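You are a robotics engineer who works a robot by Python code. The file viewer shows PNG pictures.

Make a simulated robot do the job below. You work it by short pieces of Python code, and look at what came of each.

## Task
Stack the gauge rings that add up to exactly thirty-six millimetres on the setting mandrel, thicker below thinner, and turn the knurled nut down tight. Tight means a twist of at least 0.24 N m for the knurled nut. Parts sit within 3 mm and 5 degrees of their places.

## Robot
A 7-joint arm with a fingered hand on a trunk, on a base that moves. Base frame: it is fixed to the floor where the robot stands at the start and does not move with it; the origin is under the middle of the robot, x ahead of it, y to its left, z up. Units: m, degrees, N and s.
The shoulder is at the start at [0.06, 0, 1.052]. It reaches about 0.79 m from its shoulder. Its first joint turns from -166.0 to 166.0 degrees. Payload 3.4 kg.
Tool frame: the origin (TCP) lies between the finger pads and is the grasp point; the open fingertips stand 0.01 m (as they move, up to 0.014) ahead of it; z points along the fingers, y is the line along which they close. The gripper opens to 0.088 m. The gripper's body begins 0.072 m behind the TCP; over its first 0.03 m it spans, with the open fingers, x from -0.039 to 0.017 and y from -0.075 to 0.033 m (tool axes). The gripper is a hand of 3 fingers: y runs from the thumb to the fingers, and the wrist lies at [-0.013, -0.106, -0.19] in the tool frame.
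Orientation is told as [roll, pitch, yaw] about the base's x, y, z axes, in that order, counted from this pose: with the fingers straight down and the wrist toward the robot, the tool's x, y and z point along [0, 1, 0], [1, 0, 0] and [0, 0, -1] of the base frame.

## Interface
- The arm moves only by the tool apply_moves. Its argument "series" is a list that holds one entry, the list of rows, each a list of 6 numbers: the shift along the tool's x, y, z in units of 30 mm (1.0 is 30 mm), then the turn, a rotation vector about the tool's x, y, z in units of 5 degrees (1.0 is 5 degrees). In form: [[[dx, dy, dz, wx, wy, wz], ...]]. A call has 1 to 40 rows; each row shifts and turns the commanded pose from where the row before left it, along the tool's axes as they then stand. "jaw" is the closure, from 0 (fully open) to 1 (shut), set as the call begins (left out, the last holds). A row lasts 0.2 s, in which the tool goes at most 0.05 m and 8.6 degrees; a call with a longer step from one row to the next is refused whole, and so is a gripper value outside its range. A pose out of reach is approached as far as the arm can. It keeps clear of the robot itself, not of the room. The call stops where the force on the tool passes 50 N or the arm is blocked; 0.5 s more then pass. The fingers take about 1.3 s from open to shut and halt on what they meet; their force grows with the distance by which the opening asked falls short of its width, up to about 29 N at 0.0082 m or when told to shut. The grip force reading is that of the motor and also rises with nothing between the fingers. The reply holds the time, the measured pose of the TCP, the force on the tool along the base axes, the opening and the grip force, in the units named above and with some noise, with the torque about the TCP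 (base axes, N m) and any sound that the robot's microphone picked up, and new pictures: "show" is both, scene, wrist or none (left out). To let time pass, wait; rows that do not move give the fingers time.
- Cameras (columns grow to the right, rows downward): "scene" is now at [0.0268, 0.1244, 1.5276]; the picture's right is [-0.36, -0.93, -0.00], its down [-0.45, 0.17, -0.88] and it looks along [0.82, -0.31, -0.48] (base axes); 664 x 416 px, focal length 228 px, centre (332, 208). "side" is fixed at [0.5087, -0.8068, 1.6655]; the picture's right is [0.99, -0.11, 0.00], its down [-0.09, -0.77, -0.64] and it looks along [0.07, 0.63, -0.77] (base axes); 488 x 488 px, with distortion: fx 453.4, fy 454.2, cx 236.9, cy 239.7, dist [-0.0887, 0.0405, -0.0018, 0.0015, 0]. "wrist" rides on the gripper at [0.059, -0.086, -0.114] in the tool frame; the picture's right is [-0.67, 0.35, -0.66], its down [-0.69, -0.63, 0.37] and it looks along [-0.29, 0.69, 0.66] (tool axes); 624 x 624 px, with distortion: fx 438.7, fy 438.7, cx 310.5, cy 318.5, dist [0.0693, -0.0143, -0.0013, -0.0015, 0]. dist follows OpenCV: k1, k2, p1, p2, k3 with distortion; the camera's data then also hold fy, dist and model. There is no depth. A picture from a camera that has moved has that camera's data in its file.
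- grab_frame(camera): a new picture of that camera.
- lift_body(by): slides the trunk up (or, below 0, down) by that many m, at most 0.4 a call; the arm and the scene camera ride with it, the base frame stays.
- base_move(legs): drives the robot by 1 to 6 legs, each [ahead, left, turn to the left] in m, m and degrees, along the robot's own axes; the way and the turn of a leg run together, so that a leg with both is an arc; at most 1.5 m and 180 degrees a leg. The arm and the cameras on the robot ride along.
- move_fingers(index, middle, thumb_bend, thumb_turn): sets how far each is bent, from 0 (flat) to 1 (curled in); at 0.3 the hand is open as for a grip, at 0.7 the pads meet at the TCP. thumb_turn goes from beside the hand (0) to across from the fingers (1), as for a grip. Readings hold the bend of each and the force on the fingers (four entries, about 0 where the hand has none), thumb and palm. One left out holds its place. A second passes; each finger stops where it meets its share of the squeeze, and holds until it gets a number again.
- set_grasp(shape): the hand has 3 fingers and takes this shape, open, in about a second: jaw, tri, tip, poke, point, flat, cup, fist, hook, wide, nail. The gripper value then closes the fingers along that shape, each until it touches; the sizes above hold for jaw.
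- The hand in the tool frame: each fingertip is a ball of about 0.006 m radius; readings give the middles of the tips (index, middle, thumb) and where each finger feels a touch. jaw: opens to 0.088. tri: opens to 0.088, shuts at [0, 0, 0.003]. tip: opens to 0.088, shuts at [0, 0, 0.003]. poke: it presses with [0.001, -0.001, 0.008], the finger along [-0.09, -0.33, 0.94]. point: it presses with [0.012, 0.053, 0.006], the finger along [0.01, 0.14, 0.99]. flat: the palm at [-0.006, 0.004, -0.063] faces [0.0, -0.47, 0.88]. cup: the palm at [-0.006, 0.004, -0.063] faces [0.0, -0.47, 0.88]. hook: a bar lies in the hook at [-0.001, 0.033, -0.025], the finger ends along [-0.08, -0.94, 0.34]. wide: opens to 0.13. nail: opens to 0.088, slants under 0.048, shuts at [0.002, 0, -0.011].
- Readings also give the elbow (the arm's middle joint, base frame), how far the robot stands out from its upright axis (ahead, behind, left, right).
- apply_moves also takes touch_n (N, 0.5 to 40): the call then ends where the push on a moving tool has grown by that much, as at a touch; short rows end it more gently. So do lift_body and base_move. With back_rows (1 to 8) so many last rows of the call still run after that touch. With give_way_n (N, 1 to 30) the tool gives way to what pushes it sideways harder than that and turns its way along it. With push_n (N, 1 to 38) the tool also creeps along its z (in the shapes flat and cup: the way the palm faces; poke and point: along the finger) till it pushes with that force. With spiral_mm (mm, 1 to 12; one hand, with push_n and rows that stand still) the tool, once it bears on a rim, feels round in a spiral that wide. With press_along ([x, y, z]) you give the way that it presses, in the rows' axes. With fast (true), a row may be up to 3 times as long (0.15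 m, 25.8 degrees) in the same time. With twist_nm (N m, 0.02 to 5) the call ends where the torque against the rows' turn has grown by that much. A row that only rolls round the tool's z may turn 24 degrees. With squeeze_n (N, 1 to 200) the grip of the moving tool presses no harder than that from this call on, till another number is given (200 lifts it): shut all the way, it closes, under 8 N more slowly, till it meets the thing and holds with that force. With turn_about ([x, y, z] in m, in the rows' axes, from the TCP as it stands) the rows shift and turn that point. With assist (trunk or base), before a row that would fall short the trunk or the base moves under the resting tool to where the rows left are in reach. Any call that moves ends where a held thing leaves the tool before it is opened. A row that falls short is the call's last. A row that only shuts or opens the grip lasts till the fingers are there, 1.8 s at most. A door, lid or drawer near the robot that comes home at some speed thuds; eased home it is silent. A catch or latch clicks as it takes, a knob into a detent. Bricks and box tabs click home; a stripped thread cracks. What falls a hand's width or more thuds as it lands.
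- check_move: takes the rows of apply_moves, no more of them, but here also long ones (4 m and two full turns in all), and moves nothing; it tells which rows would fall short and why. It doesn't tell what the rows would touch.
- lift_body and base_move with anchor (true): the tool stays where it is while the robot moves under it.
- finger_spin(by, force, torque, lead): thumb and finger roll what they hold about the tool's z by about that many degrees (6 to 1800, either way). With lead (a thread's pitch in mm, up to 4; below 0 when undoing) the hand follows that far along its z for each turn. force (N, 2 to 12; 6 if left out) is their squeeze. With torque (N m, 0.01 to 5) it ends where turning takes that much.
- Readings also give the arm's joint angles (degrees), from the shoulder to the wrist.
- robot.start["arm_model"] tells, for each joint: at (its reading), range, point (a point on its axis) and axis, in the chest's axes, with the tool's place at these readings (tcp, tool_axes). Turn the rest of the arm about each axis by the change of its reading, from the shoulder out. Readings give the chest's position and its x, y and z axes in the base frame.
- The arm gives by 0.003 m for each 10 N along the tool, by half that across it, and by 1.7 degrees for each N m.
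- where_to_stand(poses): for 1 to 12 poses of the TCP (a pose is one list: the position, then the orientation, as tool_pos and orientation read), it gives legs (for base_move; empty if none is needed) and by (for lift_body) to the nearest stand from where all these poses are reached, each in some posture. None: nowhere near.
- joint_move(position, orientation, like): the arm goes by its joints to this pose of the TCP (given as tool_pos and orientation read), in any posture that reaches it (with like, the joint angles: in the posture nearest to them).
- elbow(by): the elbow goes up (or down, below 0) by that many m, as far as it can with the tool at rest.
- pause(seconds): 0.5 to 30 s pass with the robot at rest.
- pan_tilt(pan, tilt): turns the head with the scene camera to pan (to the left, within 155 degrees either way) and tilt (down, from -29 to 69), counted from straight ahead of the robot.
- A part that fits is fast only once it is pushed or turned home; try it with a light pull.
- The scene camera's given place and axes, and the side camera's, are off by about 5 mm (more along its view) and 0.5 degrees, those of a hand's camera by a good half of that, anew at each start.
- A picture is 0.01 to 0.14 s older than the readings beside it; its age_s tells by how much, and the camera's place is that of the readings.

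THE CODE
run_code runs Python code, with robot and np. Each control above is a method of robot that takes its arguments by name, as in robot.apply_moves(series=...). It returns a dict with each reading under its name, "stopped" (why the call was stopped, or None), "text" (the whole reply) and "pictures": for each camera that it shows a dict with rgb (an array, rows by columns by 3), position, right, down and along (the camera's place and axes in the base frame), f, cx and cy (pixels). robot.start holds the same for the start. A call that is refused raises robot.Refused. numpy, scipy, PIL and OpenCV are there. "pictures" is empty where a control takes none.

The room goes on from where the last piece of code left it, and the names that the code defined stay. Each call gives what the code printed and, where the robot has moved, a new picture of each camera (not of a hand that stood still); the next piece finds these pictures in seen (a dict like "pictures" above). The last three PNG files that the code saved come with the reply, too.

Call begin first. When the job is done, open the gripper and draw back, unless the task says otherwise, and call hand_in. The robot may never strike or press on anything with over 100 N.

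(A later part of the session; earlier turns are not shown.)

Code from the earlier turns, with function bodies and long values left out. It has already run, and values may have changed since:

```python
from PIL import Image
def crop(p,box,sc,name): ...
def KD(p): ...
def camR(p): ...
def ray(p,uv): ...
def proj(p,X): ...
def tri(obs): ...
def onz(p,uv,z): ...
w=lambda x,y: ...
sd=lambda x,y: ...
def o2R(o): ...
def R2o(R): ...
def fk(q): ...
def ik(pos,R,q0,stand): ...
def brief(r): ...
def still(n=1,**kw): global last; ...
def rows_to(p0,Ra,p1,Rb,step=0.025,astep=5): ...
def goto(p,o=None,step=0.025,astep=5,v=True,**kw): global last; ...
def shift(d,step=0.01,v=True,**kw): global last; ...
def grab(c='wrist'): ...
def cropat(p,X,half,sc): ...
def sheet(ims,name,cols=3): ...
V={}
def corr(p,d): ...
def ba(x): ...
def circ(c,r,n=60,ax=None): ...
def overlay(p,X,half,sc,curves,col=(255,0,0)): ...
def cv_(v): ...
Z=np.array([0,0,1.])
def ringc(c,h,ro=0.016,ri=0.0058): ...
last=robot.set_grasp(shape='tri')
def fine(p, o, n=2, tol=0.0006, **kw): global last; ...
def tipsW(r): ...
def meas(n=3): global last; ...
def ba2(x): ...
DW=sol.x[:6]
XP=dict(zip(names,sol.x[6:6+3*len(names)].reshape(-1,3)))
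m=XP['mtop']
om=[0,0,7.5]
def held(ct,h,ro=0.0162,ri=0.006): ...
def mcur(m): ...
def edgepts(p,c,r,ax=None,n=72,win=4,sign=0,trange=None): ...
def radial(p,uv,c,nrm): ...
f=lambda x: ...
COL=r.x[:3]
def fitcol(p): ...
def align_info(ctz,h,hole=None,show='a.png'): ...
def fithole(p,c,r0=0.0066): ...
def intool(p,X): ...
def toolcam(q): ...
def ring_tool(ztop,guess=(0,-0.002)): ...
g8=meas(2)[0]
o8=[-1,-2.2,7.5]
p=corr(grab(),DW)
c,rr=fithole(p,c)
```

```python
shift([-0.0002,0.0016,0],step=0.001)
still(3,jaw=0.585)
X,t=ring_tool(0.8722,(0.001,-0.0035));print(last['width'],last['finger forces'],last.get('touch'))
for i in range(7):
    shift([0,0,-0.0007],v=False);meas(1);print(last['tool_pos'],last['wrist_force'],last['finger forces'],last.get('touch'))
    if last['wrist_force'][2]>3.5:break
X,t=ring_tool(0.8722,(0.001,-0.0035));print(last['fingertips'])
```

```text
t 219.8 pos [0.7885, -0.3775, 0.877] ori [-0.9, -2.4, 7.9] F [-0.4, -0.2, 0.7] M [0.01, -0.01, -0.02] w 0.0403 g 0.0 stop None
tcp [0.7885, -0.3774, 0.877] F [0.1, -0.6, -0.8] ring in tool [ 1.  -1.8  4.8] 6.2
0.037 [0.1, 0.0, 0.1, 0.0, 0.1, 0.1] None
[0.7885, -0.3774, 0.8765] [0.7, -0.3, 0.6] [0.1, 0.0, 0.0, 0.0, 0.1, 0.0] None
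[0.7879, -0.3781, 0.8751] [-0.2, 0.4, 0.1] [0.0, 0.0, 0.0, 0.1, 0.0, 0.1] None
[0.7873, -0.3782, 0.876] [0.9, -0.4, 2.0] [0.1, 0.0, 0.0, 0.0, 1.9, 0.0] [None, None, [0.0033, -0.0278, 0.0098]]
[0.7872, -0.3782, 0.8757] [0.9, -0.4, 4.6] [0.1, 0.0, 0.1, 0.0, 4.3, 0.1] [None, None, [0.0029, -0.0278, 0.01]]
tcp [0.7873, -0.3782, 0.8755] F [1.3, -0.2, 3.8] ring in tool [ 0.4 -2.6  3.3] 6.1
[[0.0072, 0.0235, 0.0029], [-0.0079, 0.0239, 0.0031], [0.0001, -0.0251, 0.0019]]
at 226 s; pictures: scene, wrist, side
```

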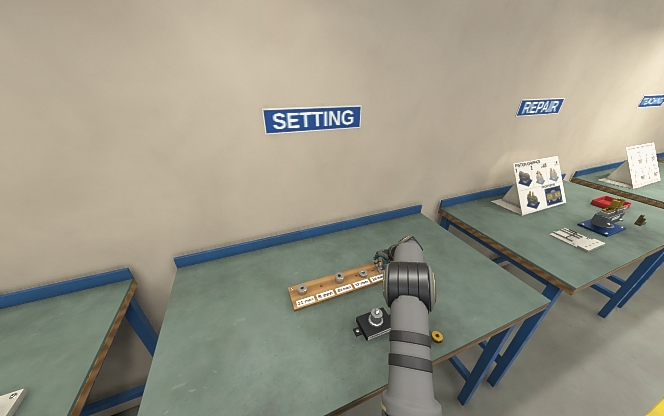

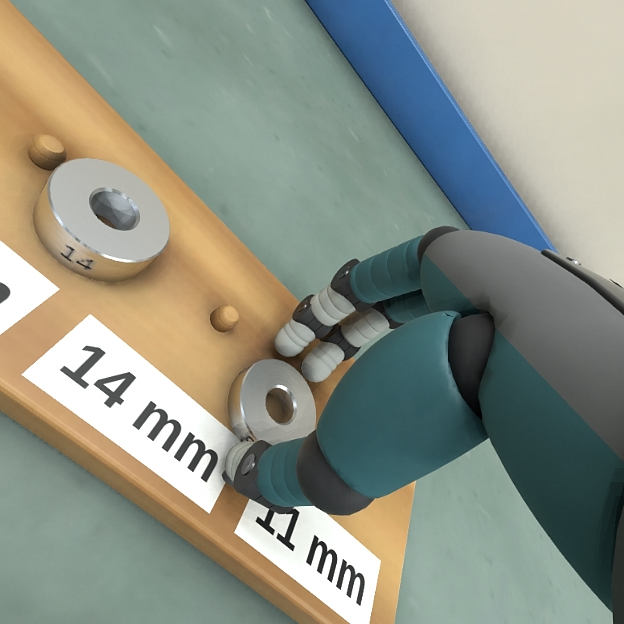

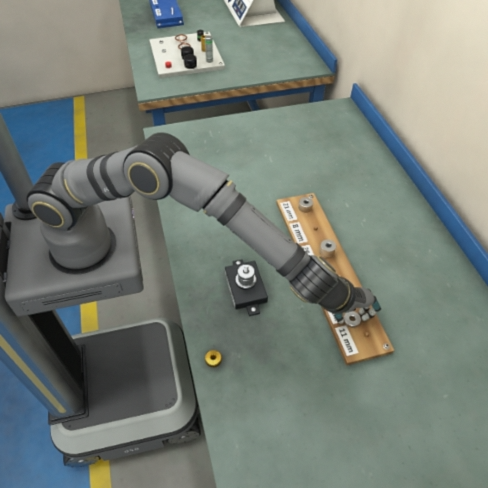

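```python
# tool x = base +y, so a turn about +x of the tool raises the pitch
last=robot.apply_moves(series=[[[0,0,0,0.13,0,0]]*2+[[0]*6]*2],turn_about=[0,-0.0278,0.01]);meas(1)
print(last['tool_pos'],last['orientation'],last['wrist_force'],last['finger forces'],last.get('touch'))
r=still(8,jaw=1.0,squeeze_n=4)
meas(1);print(last['tool_pos'],last['wrist_force'],last['fingertips'],last['finger forces'],last.get('touch'),last['width'])
for i in range(5):
    if last['wrist_force'][2]>7:break
    shift([0,0,-0.0006],v=False);meas(1);print(last['tool_pos'],last['wrist_force'],last['finger forces'],last.get('touch'))
V['g8']=grab()
sheet([Image.fromarray(V[k]['rgb']).crop((190,300,370,480)).resize((720,720),Image.BICUBIC) for k in['g8']],'a.png')
```

```text
[0.7875, -0.3785, 0.8755] [-1.0, -0.9, 7.7] [1.1, 0.4, 3.1] [0.0, 0.1, 0.0, 0.0, 3.6, 0.1] [None, None, [0.0031, -0.0285, 0.0099]]
[0.787, -0.3788, 0.8751] [-1.8, -0.2, 3.7] [[0.0078, 0.0188, 0.003], [-0.0077, 0.019, 0.003], [-0.0006, -0.022, 0.002]] [1.4, 1.6, 0.0, 0.1, 6.9, 0.0] [[0.005, 0.015, 0.0036], [-0.0059, 0.0148, 0.0029], [0.002, -0.0229, 0.0062]] 0.0288
[0.7867, -0.3787, 0.8751] [-1.2, -0.4, 4.7] [1.6, 1.9, 0.0, 0.0, 8.3, 0.0] [[0.0051, 0.0151, 0.0035], [-0.0061, 0.0151, 0.0028], [0.0022, -0.0219, 0.0072]]
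[0.7867, -0.3788, 0.8751] [-0.7, -0.5, 4.1] [2.1, 1.9, 0.0, 0.0, 7.9, 0.0] [[0.0045, 0.0147, 0.0032], [-0.0059, 0.0148, 0.0034], [0.002, -0.0213, 0.0067]]
[0.7869, -0.379, 0.8751] [-1.9, 0.9, 5.7] [2.1, 1.7, 0.1, 0.0, 9.4, 0.0] [[0.0053, 0.0152, 0.0033], [-0.0064, 0.0151, 0.0035], [0.0014, -0.0217, 0.0068]]
[0.7866, -0.379, 0.875] [-0.2, -0.5, 7.4] [2.3, 2.1, 0.0, 0.0, 11.3, 0.1] [[0.0047, 0.0146, 0.0042], [-0.0062, 0.0152, 0.0033], [0.0019, -0.0217, 0.0067]]
at 234 s; pictures: scene, wrist, side, a.png
```

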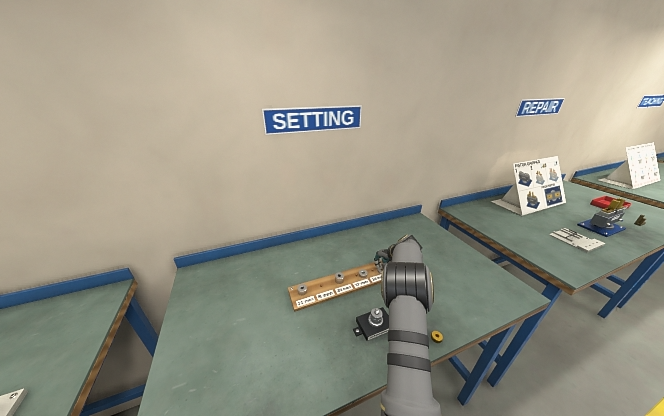

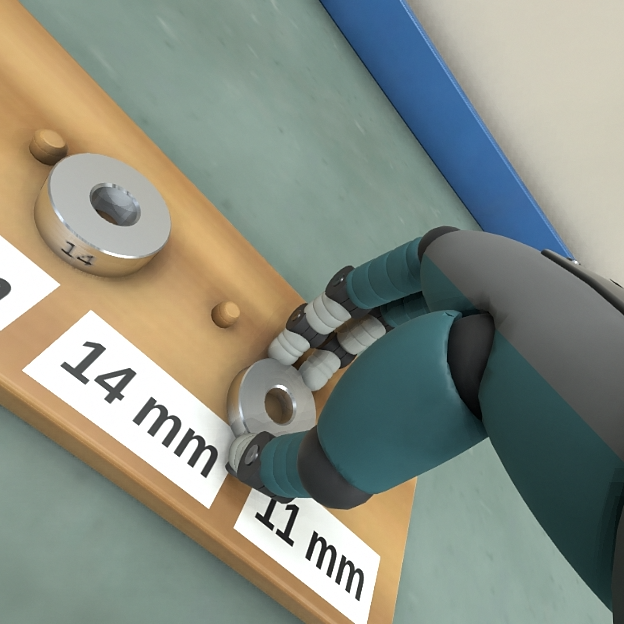

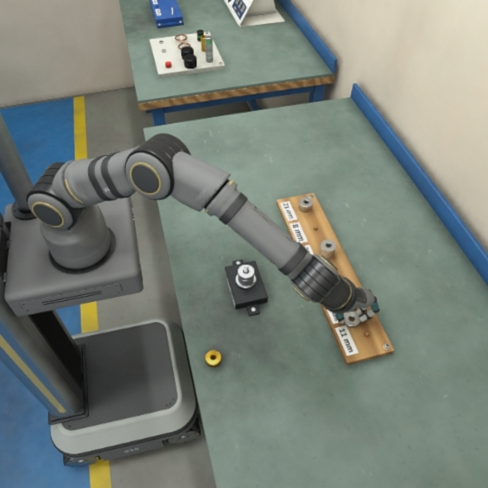

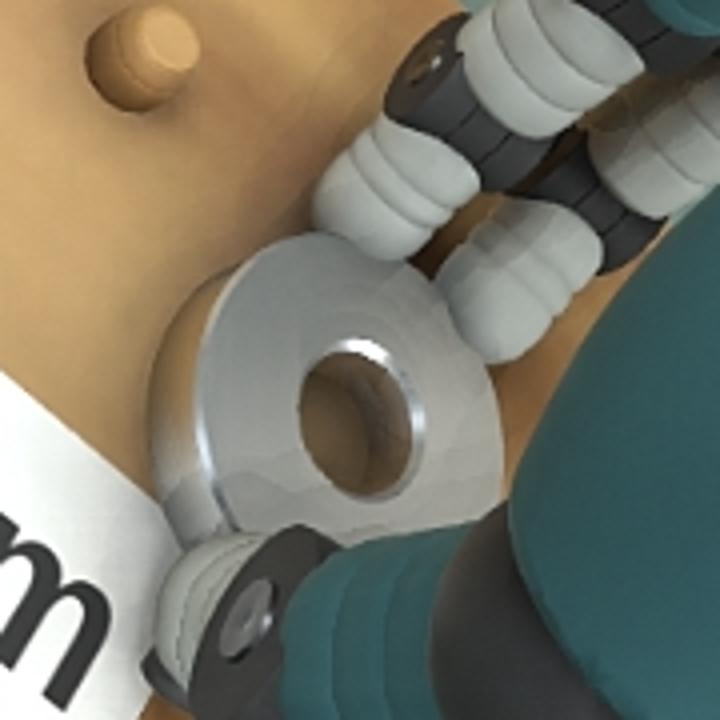

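```python
shift([0,0,0.008],step=0.002)
ims=[V['g8']]
for i in range(3):
    meas(3);print(last['tool_pos'],last['wrist_force'],last['width'],last['fingertips'],last['finger forces'],last.get('touch'));ims.append(grab())
sheet([Image.fromarray(k['rgb']).crop((200,320,350,470)).resize((600,600),Image.BICUBIC) for k in ims],'a.png',2)
```

```text
t 235.0 pos [0.7891, -0.3771, 0.8768] ori [-1.0, -0.9, 7.8] F [-0.2, -0.3, -0.5] M [0.02, 0.0, -0.02] w 0.0271 g 4.0 stop None
[0.78827, -0.37757, 0.8775] [0.03333, 0.26667, -0.66667] 0.0271 [[0.0071, 0.0191, 0.004], [-0.0082, 0.02, 0.0034], [-0.0006, -0.022, 0.002]] [2.3, 2.2, 0.0, 0.0, 4.1, 0.0] [[0.0052, 0.0154, 0.0023], [-0.006, 0.0157, 0.0037], [0.0012, -0.0169, 0.0025]]
[0.7879, -0.3777, 0.8776] [-0.3, -0.3, -0.23333] 0.0271 [[0.0071, 0.0191, 0.004], [-0.0082, 0.02, 0.0034], [-0.0006, -0.022, 0.002]] [2.3, 2.1, 0.0, 0.0, 4.2, 0.1] [[0.0049, 0.0149, 0.0045], [-0.0058, 0.0155, 0.0031], [0.0006, -0.0168, 0.0027]]
[0.7879, -0.3777, 0.8775] [-0.33333, 0.2, -0.5] 0.0271 [[0.0071, 0.0191, 0.004], [-0.0082, 0.02, 0.0034], [-0.0006, -0.022, 0.002]] [2.2, 2.4, 0.0, 0.1, 4.2, 0.0] [[0.0048, 0.0154, 0.0029], [-0.0061, 0.0156, 0.0033], [-0.0004, -0.017, 0.0029]]
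at 240 s; pictures: scene, wrist, side, a.png
```

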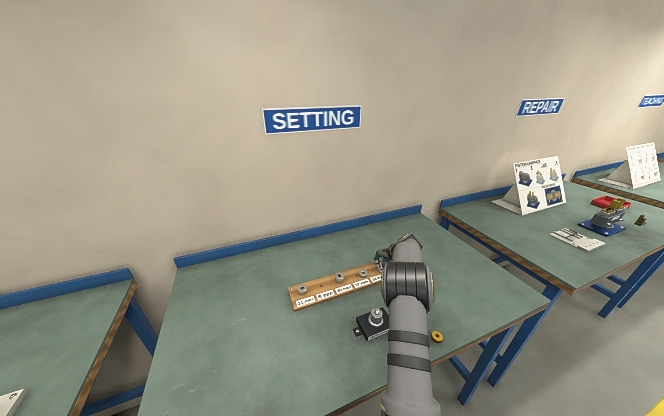

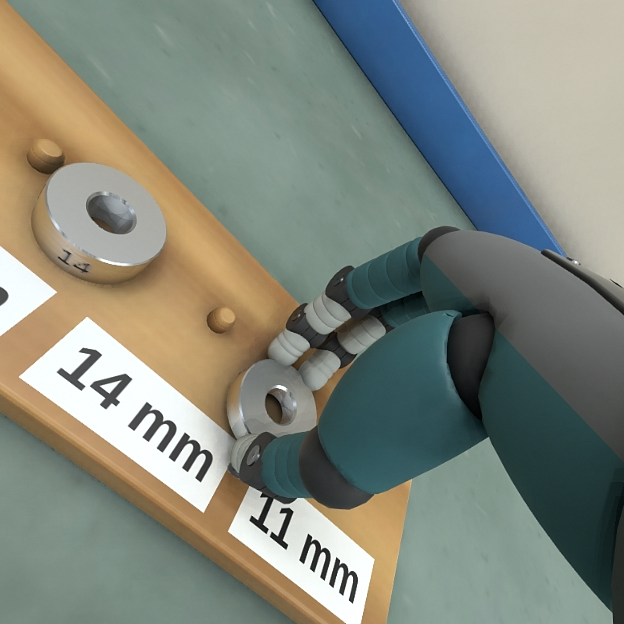

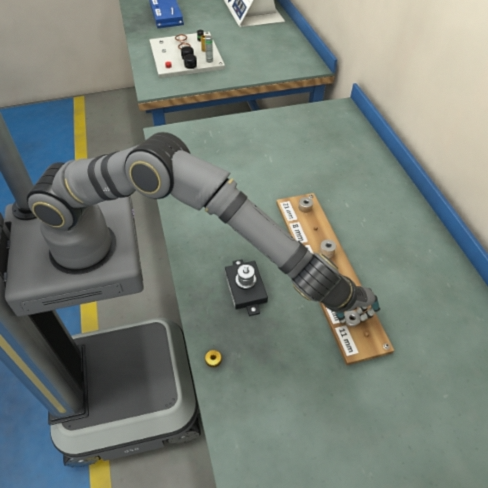

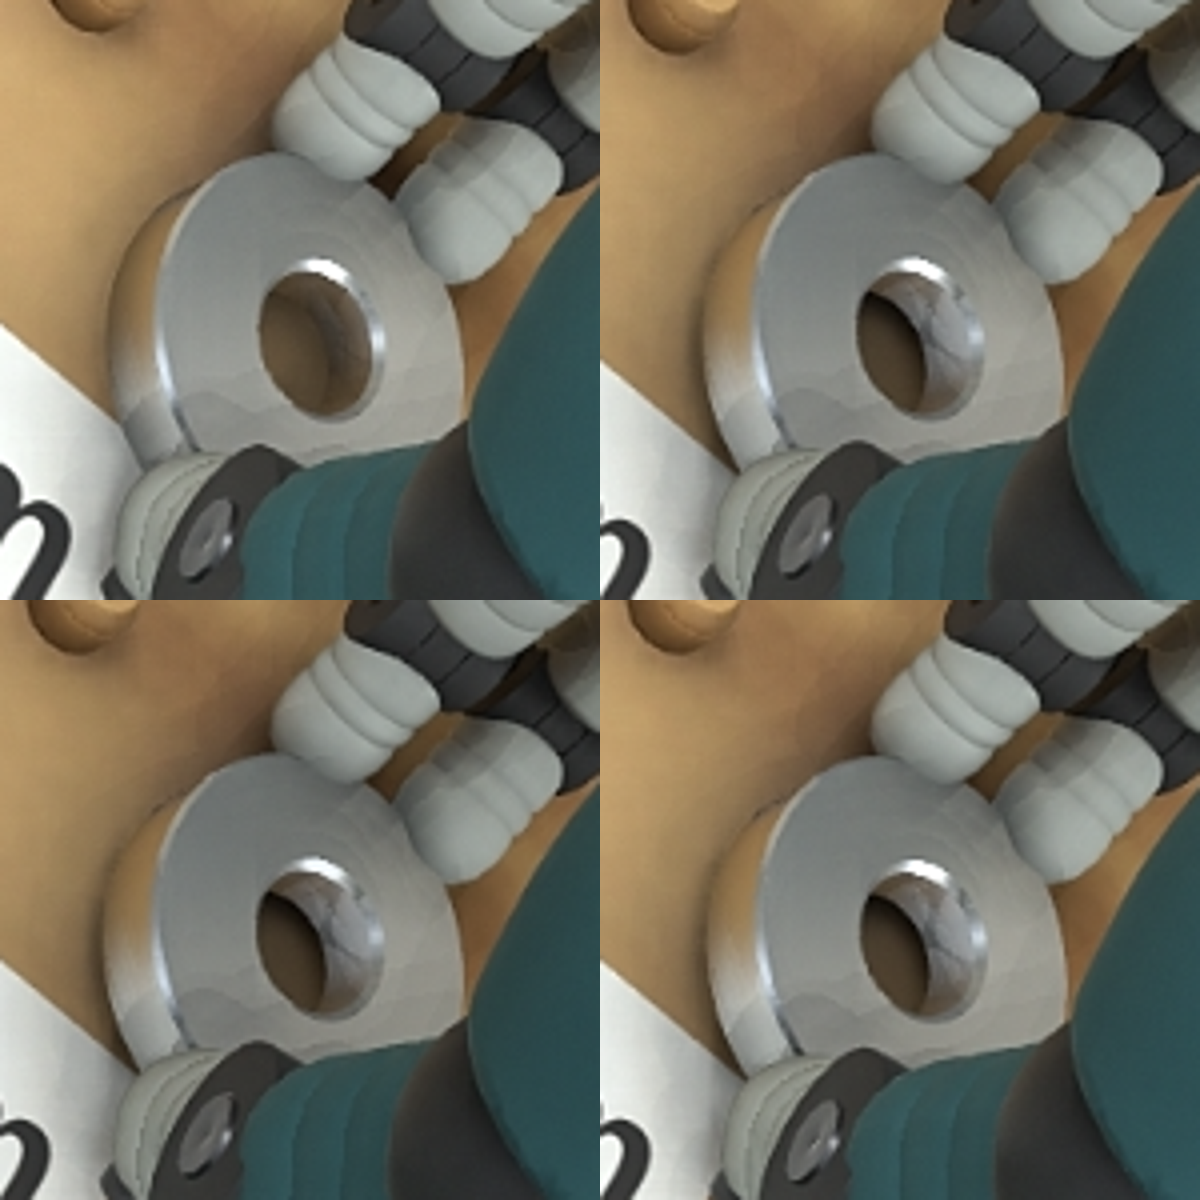

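```python
shift([0,0,0.008],step=0.002);shift([-0.015,0,0],step=0.008);last=robot.pause(seconds=6);print(last['width'],last['finger forces'],last['touch']);ims=[ims[-1],grab()]
ok=last['width']>0.0258 and min(last['finger forces'][:2])>1
if ok:
    o8=[-1,-0.9,7.7]
    goto([0.76,-0.375,0.895],o8,step=0.004);goto([0.67,-0.29,0.895],o8,step=0.008);goto([0.66,-0.285,0.95],o8,step=0.006)
    goto([0.5877,-0.2652,0.95],o8,step=0.006);goto([0.5877,-0.2652,0.942],o8,step=0.002)
    off,p=align_info(0.003,.008);ims.append(p);print(last['width'],last['finger forces'],last['touch'])
sheet([Image.fromarray(k['rgb']).crop((200,320,350,470)).resize((450,450),Image.BICUBIC) for k in ims],'b.png',3)
```

```text
t 240.9 pos [0.7889, -0.3777, 0.8852] ori [-1.0, -0.9, 7.8] F [1.3, -0.1, -0.5] M [0.0, -0.02, 0.0] w 0.0271 g 4.3 stop None
t 241.7 pos [0.7741, -0.3773, 0.886] ori [-0.9, -1.2, 7.8] F [-0.6, -0.7, -0.8] M [0.01, 0.0, -0.04] w 0.0271 g 4.2 stop None
0.0271 [2.3, 2.2, 0.1, 0.0, 4.1, 0.0] [[0.0044, 0.0148, 0.0034], [-0.0065, 0.0157, 0.0034], [0.0005, -0.0171, 0.003]]
t 249.0 pos [0.7603, -0.3753, 0.8953] ori [-0.9, -1.0, 7.7] F [-0.7, -1.2, -0.9] M [-0.01, 0.01, 0.03] w 0.0271 g 3.9 stop None
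t 252.5 pos [0.6704, -0.2902, 0.8952] ori [-0.9, -0.6, 7.3] F [-0.4, -1.2, -0.4] M [0.01, -0.03, 0.01] w 0.0271 g 3.9 stop None
t 255.0 pos [0.6579, -0.2849, 0.9492] ori [-1.0, -1.1, 7.9] F [0.3, 0.1, 0.4] M [-0.02, 0.01, 0.0] w 0.0271 g 3.6 stop None
t 257.9 pos [0.5884, -0.2656, 0.9508] ori [-1.1, -1.2, 7.7] F [-0.6, 0.4, -1.0] M [0.01, -0.02, -0.04] w 0.0271 g 4.2 stop None
t 259.4 pos [0.5883, -0.2654, 0.9421] ori [-0.9, -0.6, 7.8] F [-0.6, -0.5, -0.9] M [0.03, -0.01, 0.0] w 0.0271 g 3.8 stop None
tcp [0.5883, -0.2654, 0.9421] [-0.9, -0.6, 7.8] F [0.1, -0.25, -0.35] collar [ 0.5865 -0.2651] hole [ 0.5867 -0.2662  0.0065] off mm [-0.2  1.1]
0.0271 [2.3, 2.2, 0.0, 0.1, 4.1, 0.0] [[0.0044, 0.0148, 0.004], [-0.0056, 0.0161, 0.0038], [0.0008, -0.0183, 0.0028]]
at 260 s; pictures: scene, wrist, side, a.png, b.png
```

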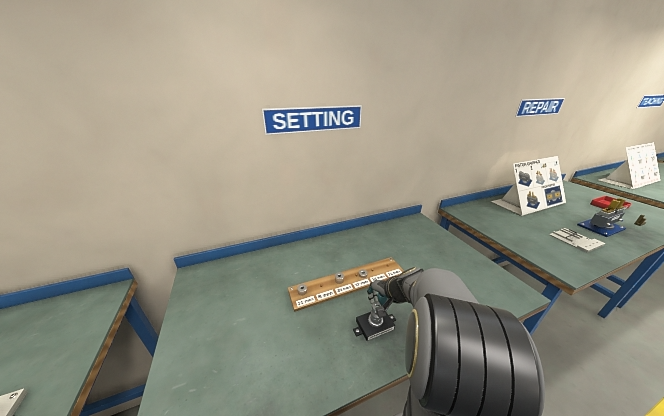

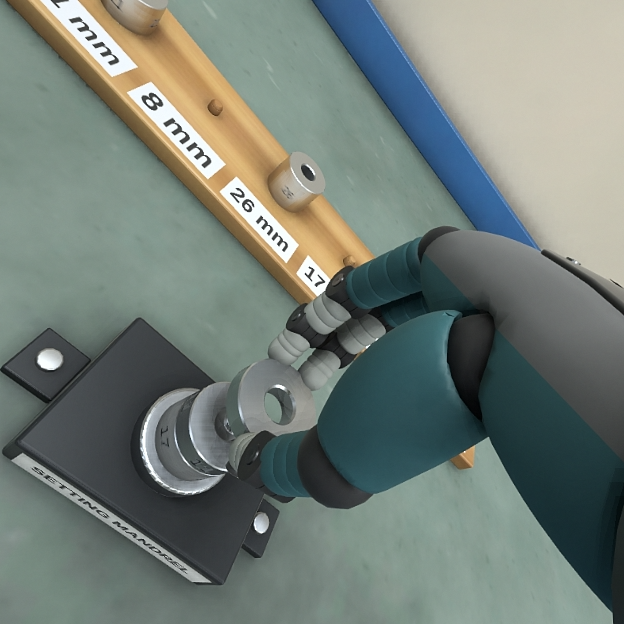

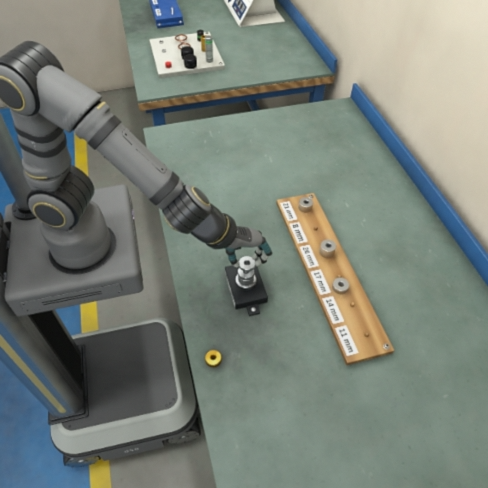

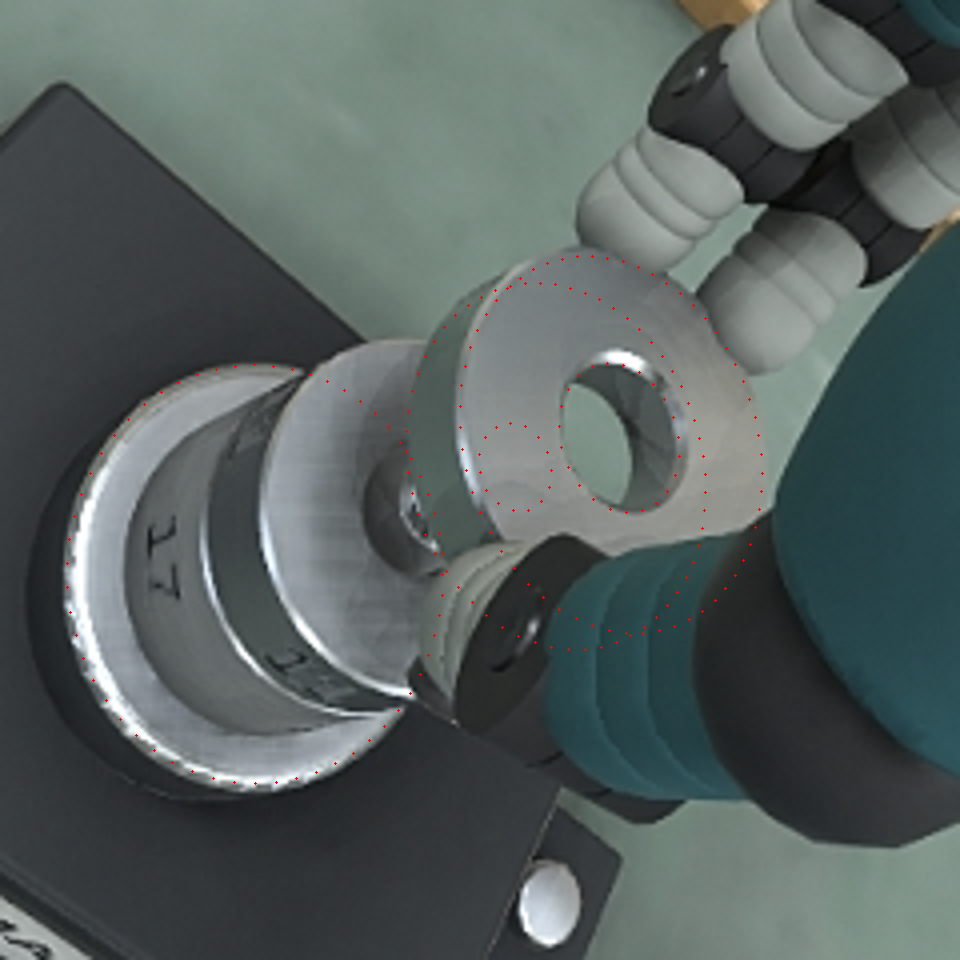

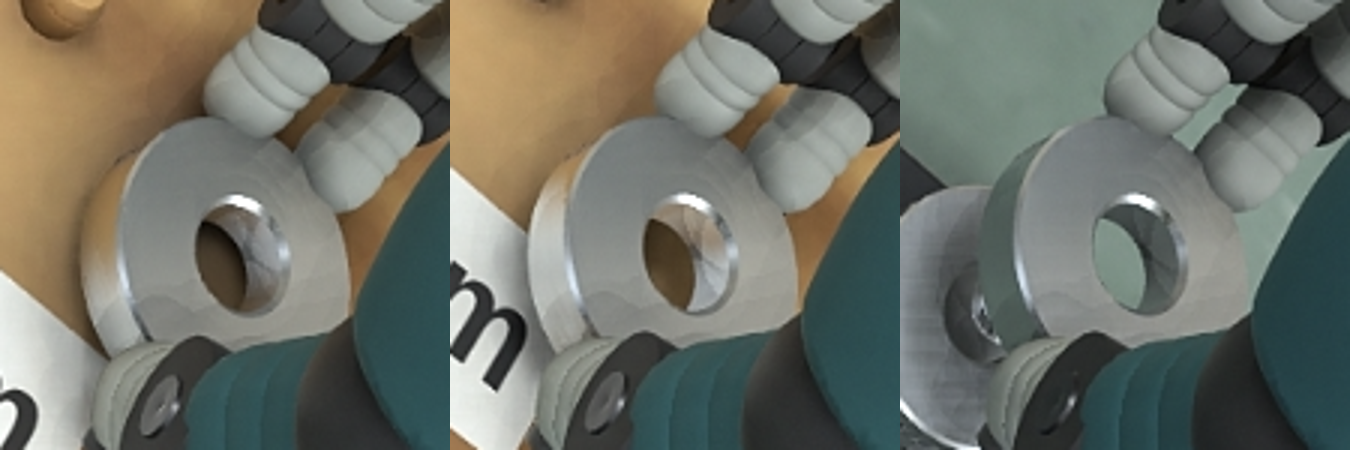

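```python
shift([-0.0003,0.0008,-0.003],step=0.001,touch_n=3)
if not last['stopped']:shift([0,0,-0.012],step=0.0015,touch_n=3)
if not last['stopped']:shift([0,0,-0.010],step=0.001,touch_n=3)
meas(2);print(last['tool_pos'],last['wrist_force'],last['finger forces'])
Image.fromarray(grab()['rgb']).crop((150,300,370,520)).resize((880,880),Image.BICUBIC).save('a.png')
```

```text
t 261.5 pos [0.5887, -0.2646, 0.9393] ori [-0.9, -0.6, 7.8] F [1.0, -1.0, -0.7] M [0.05, 0.02, 0.01] w 0.0271 g 3.4 stop None
t 263.5 pos [0.5868, -0.2648, 0.9276] ori [-0.9, -0.6, 7.8] F [-1.0, -0.7, -0.5] M [-0.01, -0.01, 0.0] w 0.0271 g 3.9 stop None
t 265.9 pos [0.5875, -0.2653, 0.9202] ori [-0.9, -0.6, 7.8] F [-2.7, 0.6, 0.2] M [0.02, -0.02, 0.0] w 0.0275 g 4.0 stop stopped in row 10: the force on the tool changed by as much as was asked; the commanded pose now lies on the row's line, as far along as the tool got
[0.5875, -0.2653, 0.9202] [-1.85, 0.45, 0.3] [2.1, 1.7, 0.0, 0.1, 4.5, 0.1]
at 267 s; pictures: scene, wrist, side, a.png
```

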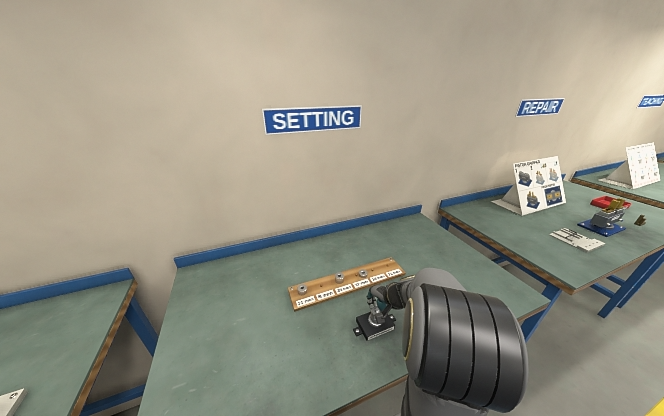

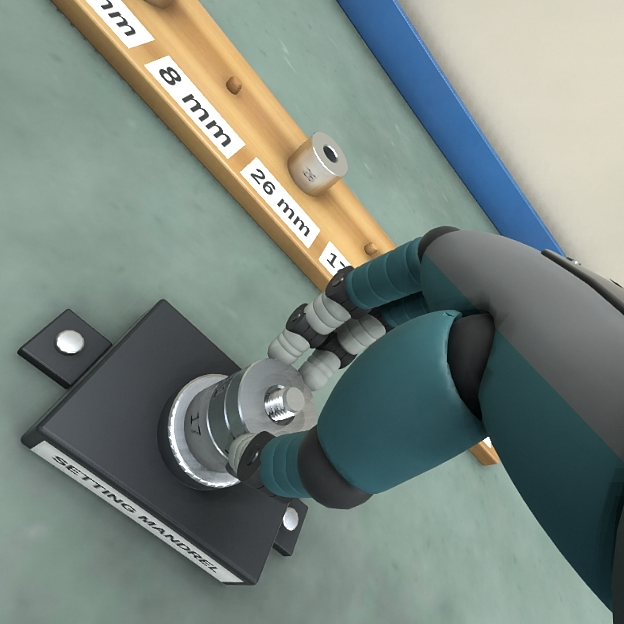

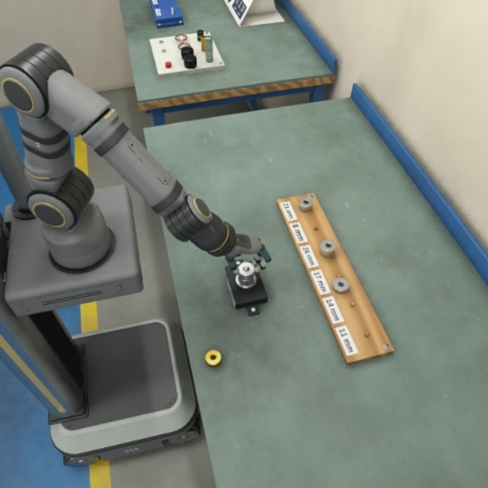

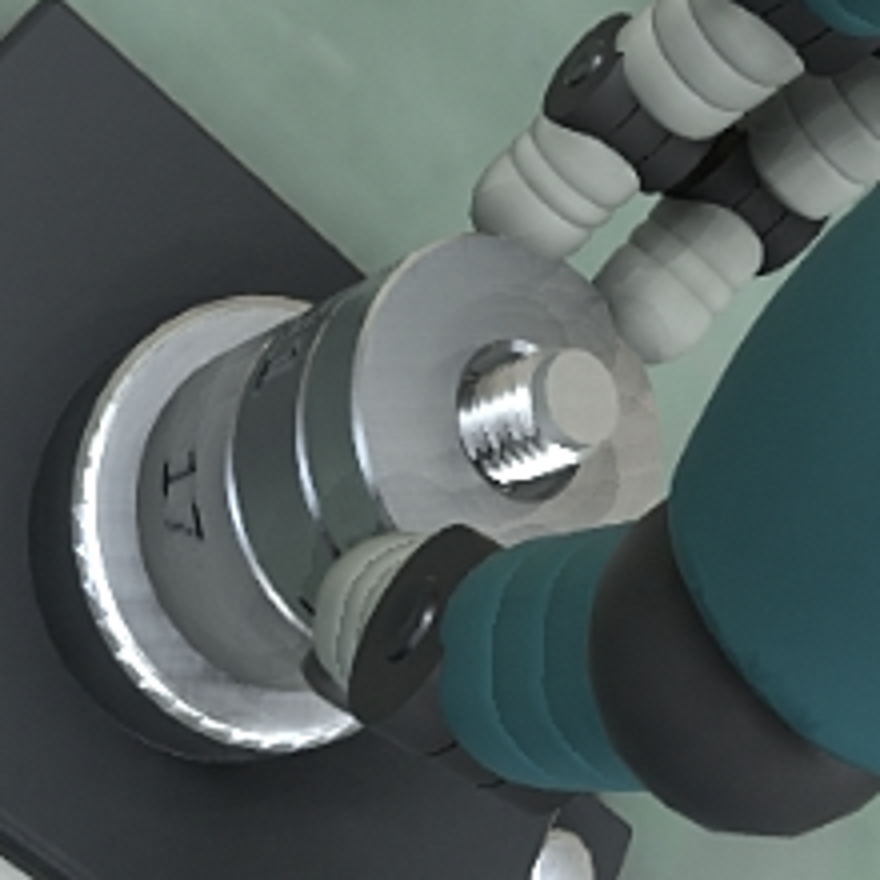

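```python
still(5,jaw=0.45);brief(last)
shift([0,0,0.02],step=0.005);goto([0.575,-0.29,0.96],om,step=0.012);meas(1);V['s8']=grab()
c=XP['nut']
goto([c[0],c[1],0.96],om,step=0.02);goto([c[0]+.002,c[1],0.885],om,step=0.008);meas(2);print(last['tool_pos'],last['orientation'],last['joint angles'])
p=corr(grab(),DW);V['n2']=p
c2,rr=fithole(p,c,0.0055);print(c2,rr,intool(p,c2))
sheet([overlay(p,c+Z*.01,100,3.5,ringc(c2,.012,.015,rr)+[tipsW(last)]),overlay(corr(V['s8'],DW),m-Z*.02,70,5,[circ(np.r_[COL[:2],0.8815+h],.0162) for h in(0,.017,.028,.036)])],'a.png')
```

```text
t 269.1 pos [0.5873, -0.2651, 0.9201] ori [-0.9, -0.6, 7.8] F [-0.2, 0.1, 0.5] M [0.0, 0.0, -0.02] w 0.0475 g 0.0 stop None
t 271.1 pos [0.5902, -0.2661, 0.9384] ori [-0.9, -0.6, 7.8] F [-0.4, -0.5, 0.2] M [0.02, 0.03, 0.02] w 0.0475 g 0.0 stop None
t 272.2 pos [0.5728, -0.289, 0.9615] ori [-0.1, -0.2, 7.4] F [-0.4, -0.4, -0.4] M [0.01, -0.02, -0.02] w 0.0475 g 0.1 stop None
t 274.7 pos [0.5032, -0.4276, 0.96] ori [0.0, -0.2, 7.5] F [0.3, 0.3, -0.5] M [0.01, 0.01, -0.01] w 0.0475 g 0.1 stop None
t 277.2 pos [0.5039, -0.4274, 0.8868] ori [0.2, 0.3, 7.4] F [0.4, 0.3, -0.6] M [0.0, 0.0, -0.04] w 0.0475 g 0.0 stop None
[0.5039, -0.4273, 0.8867] [0.2, 0.3, 7.4] [46.4, 20.6, -24.5, 119.7, 65.1, 47.7, -117.1]
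[ 0.50280056 -0.42804727  0.86467132] 0.006079799377174131 [-0.00067635 -0.00107117  0.02203237]
at 278 s; pictures: scene, wrist, side, a.png
```

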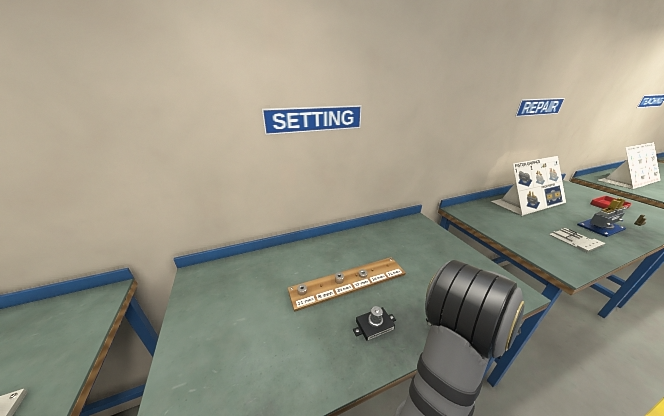

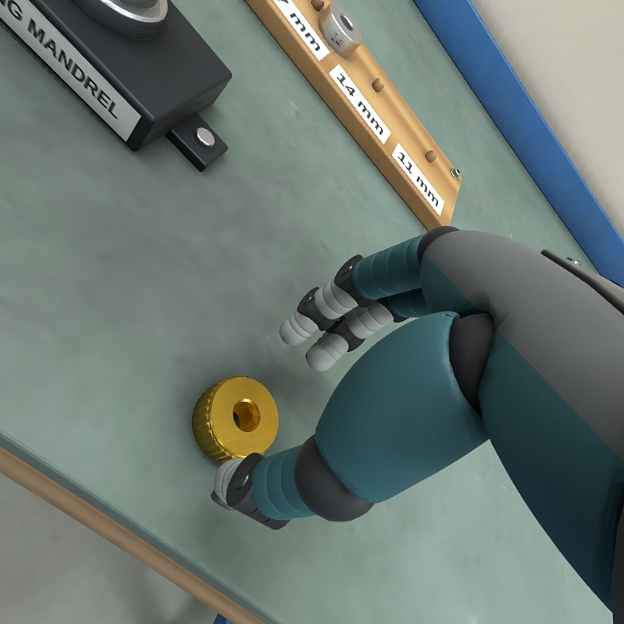

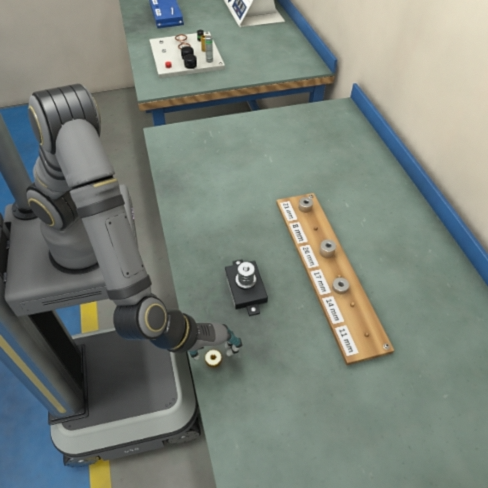

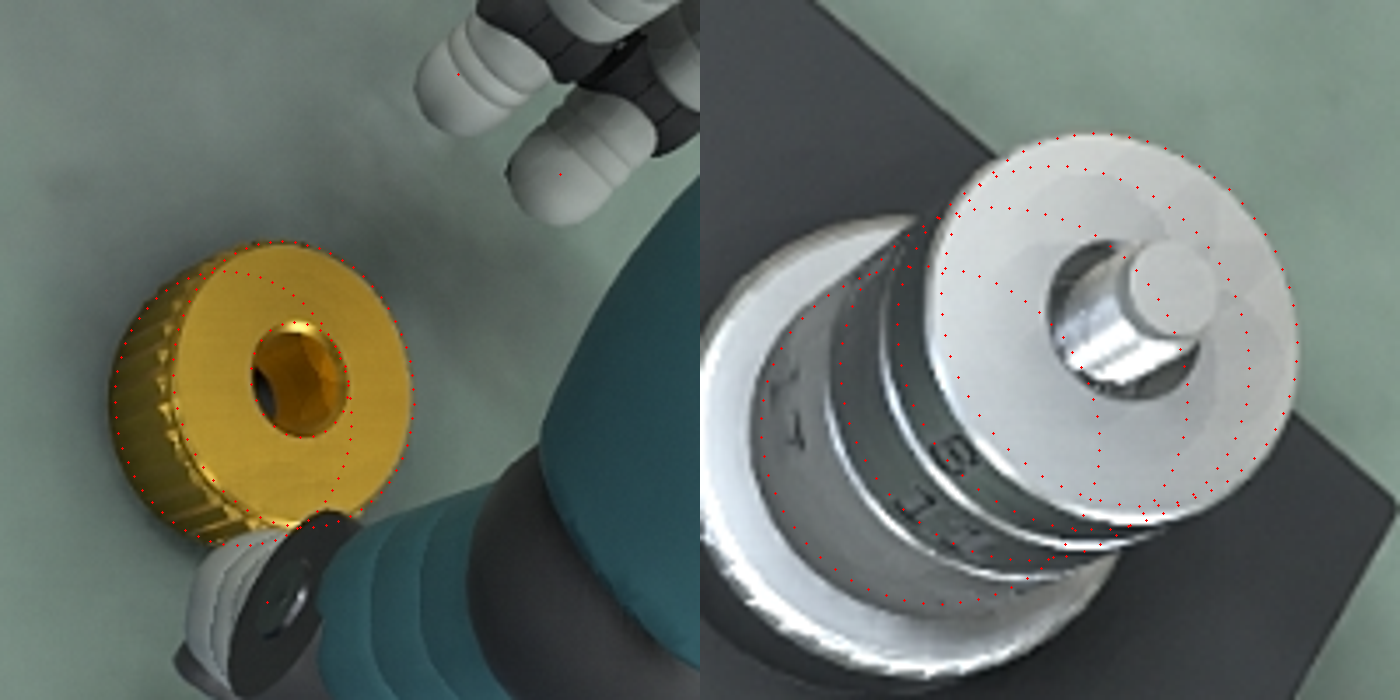

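```python
still(3,jaw=0.5)
shift([0.0014,-0.0008,-0.016],step=0.004,touch_n=3);meas(1)
def nut_tool(ztop,guess=(0.001,-0.0035)):
    meas(1);t=toolcam(grab());X,rr=fithole(t,np.r_[guess,last['tool_pos'][2]-ztop],0.006);print('tcp',last['tool_pos'],last['orientation'],'F',last['wrist_force'],'nut in tool',(X*1000).round(1),round(rr*1000,1));return X,t
X,t=nut_tool(0.8647)
shift([0,0,-0.014],step=0.0015,touch_n=2.5);meas(2);print(last['tool_pos'],last['wrist_force'],last.get('touch'),last['finger forces'])
X,t=nut_tool(0.8647)
```

```text
t 280.4 pos [0.5056, -0.4288, 0.8706] ori [0.2, 0.4, 7.4] F [0.2, -0.9, 0.1] M [-0.01, 0.0, -0.01] w 0.0447 g 0.0 stop None
tcp [0.5057, -0.4288, 0.8707] [0.2, 0.4, 7.4] F [-0.3, -0.3, -0.1] nut in tool [ 1.9 -4.2  6. ] 6.1
t 283.9 pos [0.5063, -0.4284, 0.861] ori [0.2, 0.3, 7.4] F [1.2, -0.6, 1.3] M [0.01, -0.02, 0.02] w 0.0447 g 0.0 stop stopped in row 10: the force on the tool changed by as much as was asked; the commanded pose now lies on the row's line, as far along as the tool got
[0.5063, -0.4284, 0.861] [-0.8, 0.25, 0.4] [[0.0112, 0.0295, 0.0103], None, None] [1.1, 0.0, 0.0, 0.0, 0.0, 0.1]
tcp [0.5063, -0.4283, 0.8608] [0.2, 0.3, 7.4] F [0.6, 0.1, 0.7] nut in tool [ 2.2 -4.3 -3.9] 6.1
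at 285 s; pictures: scene, wrist, side
```

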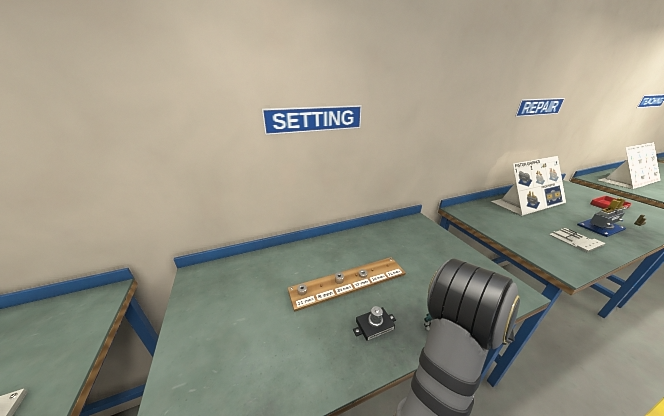

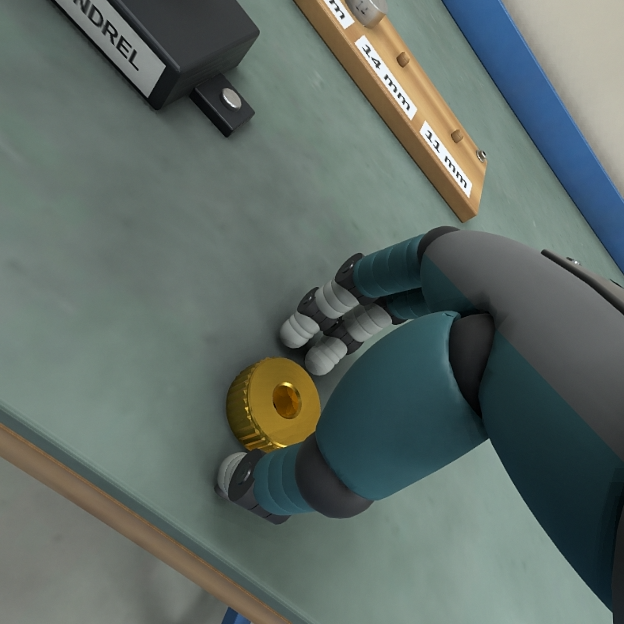

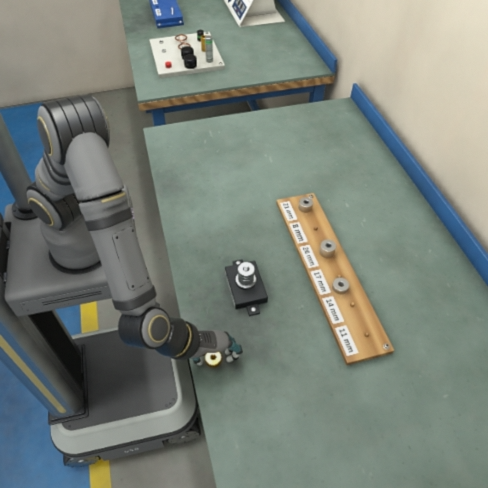

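```python
shift([-0.0007,0.0006,0.001],step=0.002)
r=still(8,jaw=1.0,squeeze_n=12)
gn=meas(2)[0];print(gn,last['orientation'],last['wrist_force'],last['fingertips'],last['finger forces'],last.get('touch'),last['width']);V['gn']=grab();on=list(last['orientation'])
shift([0,0,0.012],step=0.003);shift([0.02,0.02,0.08],step=0.012)
print(meas(2),last['wrist_force'],last['fingertips'],last['finger forces'],last.get('touch'))
V['hn']=grab()
sheet([Image.fromarray(V[k]['rgb']).crop((190,300,370,480)).resize((720,720),Image.BICUBIC) for k in['gn','hn']],'a.png')
st=(0.1745,-0.1574,7.5,1.052)
for sg_ in(1,-1):
    q=np.array([14.6,5,-23.6,134.3,65,25.4,-95.])
    for yaw in np.arange(0,111,15)*sg_:
        q,e=ik([0.587,-0.265,0.932],o2R([0,0,yaw]),q,st);print(yaw,q.round(0),round(e,1))
```

```text
t 286.0 pos [0.5067, -0.4271, 0.8601] ori [0.2, 0.3, 7.4] F [0.4, 0.9, -0.1] M [0.0, 0.01, 0.0] w 0.0444 g 0.1 stop None
[ 0.5068 -0.4271  0.8599] [0.2, 0.4, 7.4] [0.6, -0.35, 0.15] [[0.0074, 0.0154, 0.002], [-0.0079, 0.0172, 0.0029], [-0.0006, -0.0186, 0.0021]] [6.5, 4.6, 0.0, 0.0, 10.5, 0.0] [[0.0058, 0.0133, 0.0025], [-0.0072, 0.014, 0.0029], [-0.0009, -0.0158, 0.001]] 0.0239
t 291.0 pos [0.5056, -0.4275, 0.8731] ori [0.2, 0.3, 7.4] F [-0.5, 0.4, -0.7] M [-0.02, -0.04, 0.02] w 0.0239 g 12.7 stop None
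t 293.0 pos [0.5242, -0.4068, 0.9528] ori [0.2, 0.4, 7.4] F [-0.8, 0.3, -0.9] M [0.02, 0.01, 0.03] w 0.0239 g 12.0 stop None
(array([ 0.5243 , -0.4068 ,  0.95275]), array([0.e+00, 0.e+00, 5.e-05])) [-0.1, -0.1, -0.35] [[0.0074, 0.0154, 0.002], [-0.0079, 0.0172, 0.0029], [-0.0006, -0.0186, 0.0021]] [6.6, 4.7, 0.0, 0.0, 10.5, 0.0] [[0.0062, 0.0132, 0.0032], [-0.0071, 0.0141, 0.0027], [-0.001, -0.0153, 0.0017]]
0 [ 13.  -1. -21. 135.  53.  20. -74.] 0.0
15 [ 17.   3. -23. 130.  58.  33. -93.] 0.0
30 [  20.    8.  -23.  125.   56.   45. -105.] 0.0
45 [  22.   14.  -22.  118.   53.   56. -114.] 0.0
60 [  24.   19.  -21.  111.   49.   66. -123.] 0.0
75 [  25.   24.  -19.  104.   44.   75. -131.] 0.0
90 [  25.   28.  -17.   97.   38.   82. -138.] 0.0
105 [  24.   32.  -15.   90.   32.   89. -147.] 0.0
0 [ 13.  -1. -21. 135.  53.  20. -74.] 0.0
-15 [ 21.  -3.  -8. 137.  23.  10. -29.] 0.0
-30 [ 34.  -4.  10. 138. -39.  12.  50.] 0.0
-45 [ 32.  -2.  14. 136. -56.  24.  82.] 0.0
-60 [ 29.   2.  16. 132. -56.  37.  98.] 0.0
-75 [ 27.   6.  17. 127. -53.  48. 109.] 0.0
-90 [ 25.  12.  17. 120. -49.  59. 119.] 0.0
-105 [ 23.  17.  16. 113. -44.  69. 128.] 0.0
at 294 s; pictures: scene, wrist, side, a.png
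```

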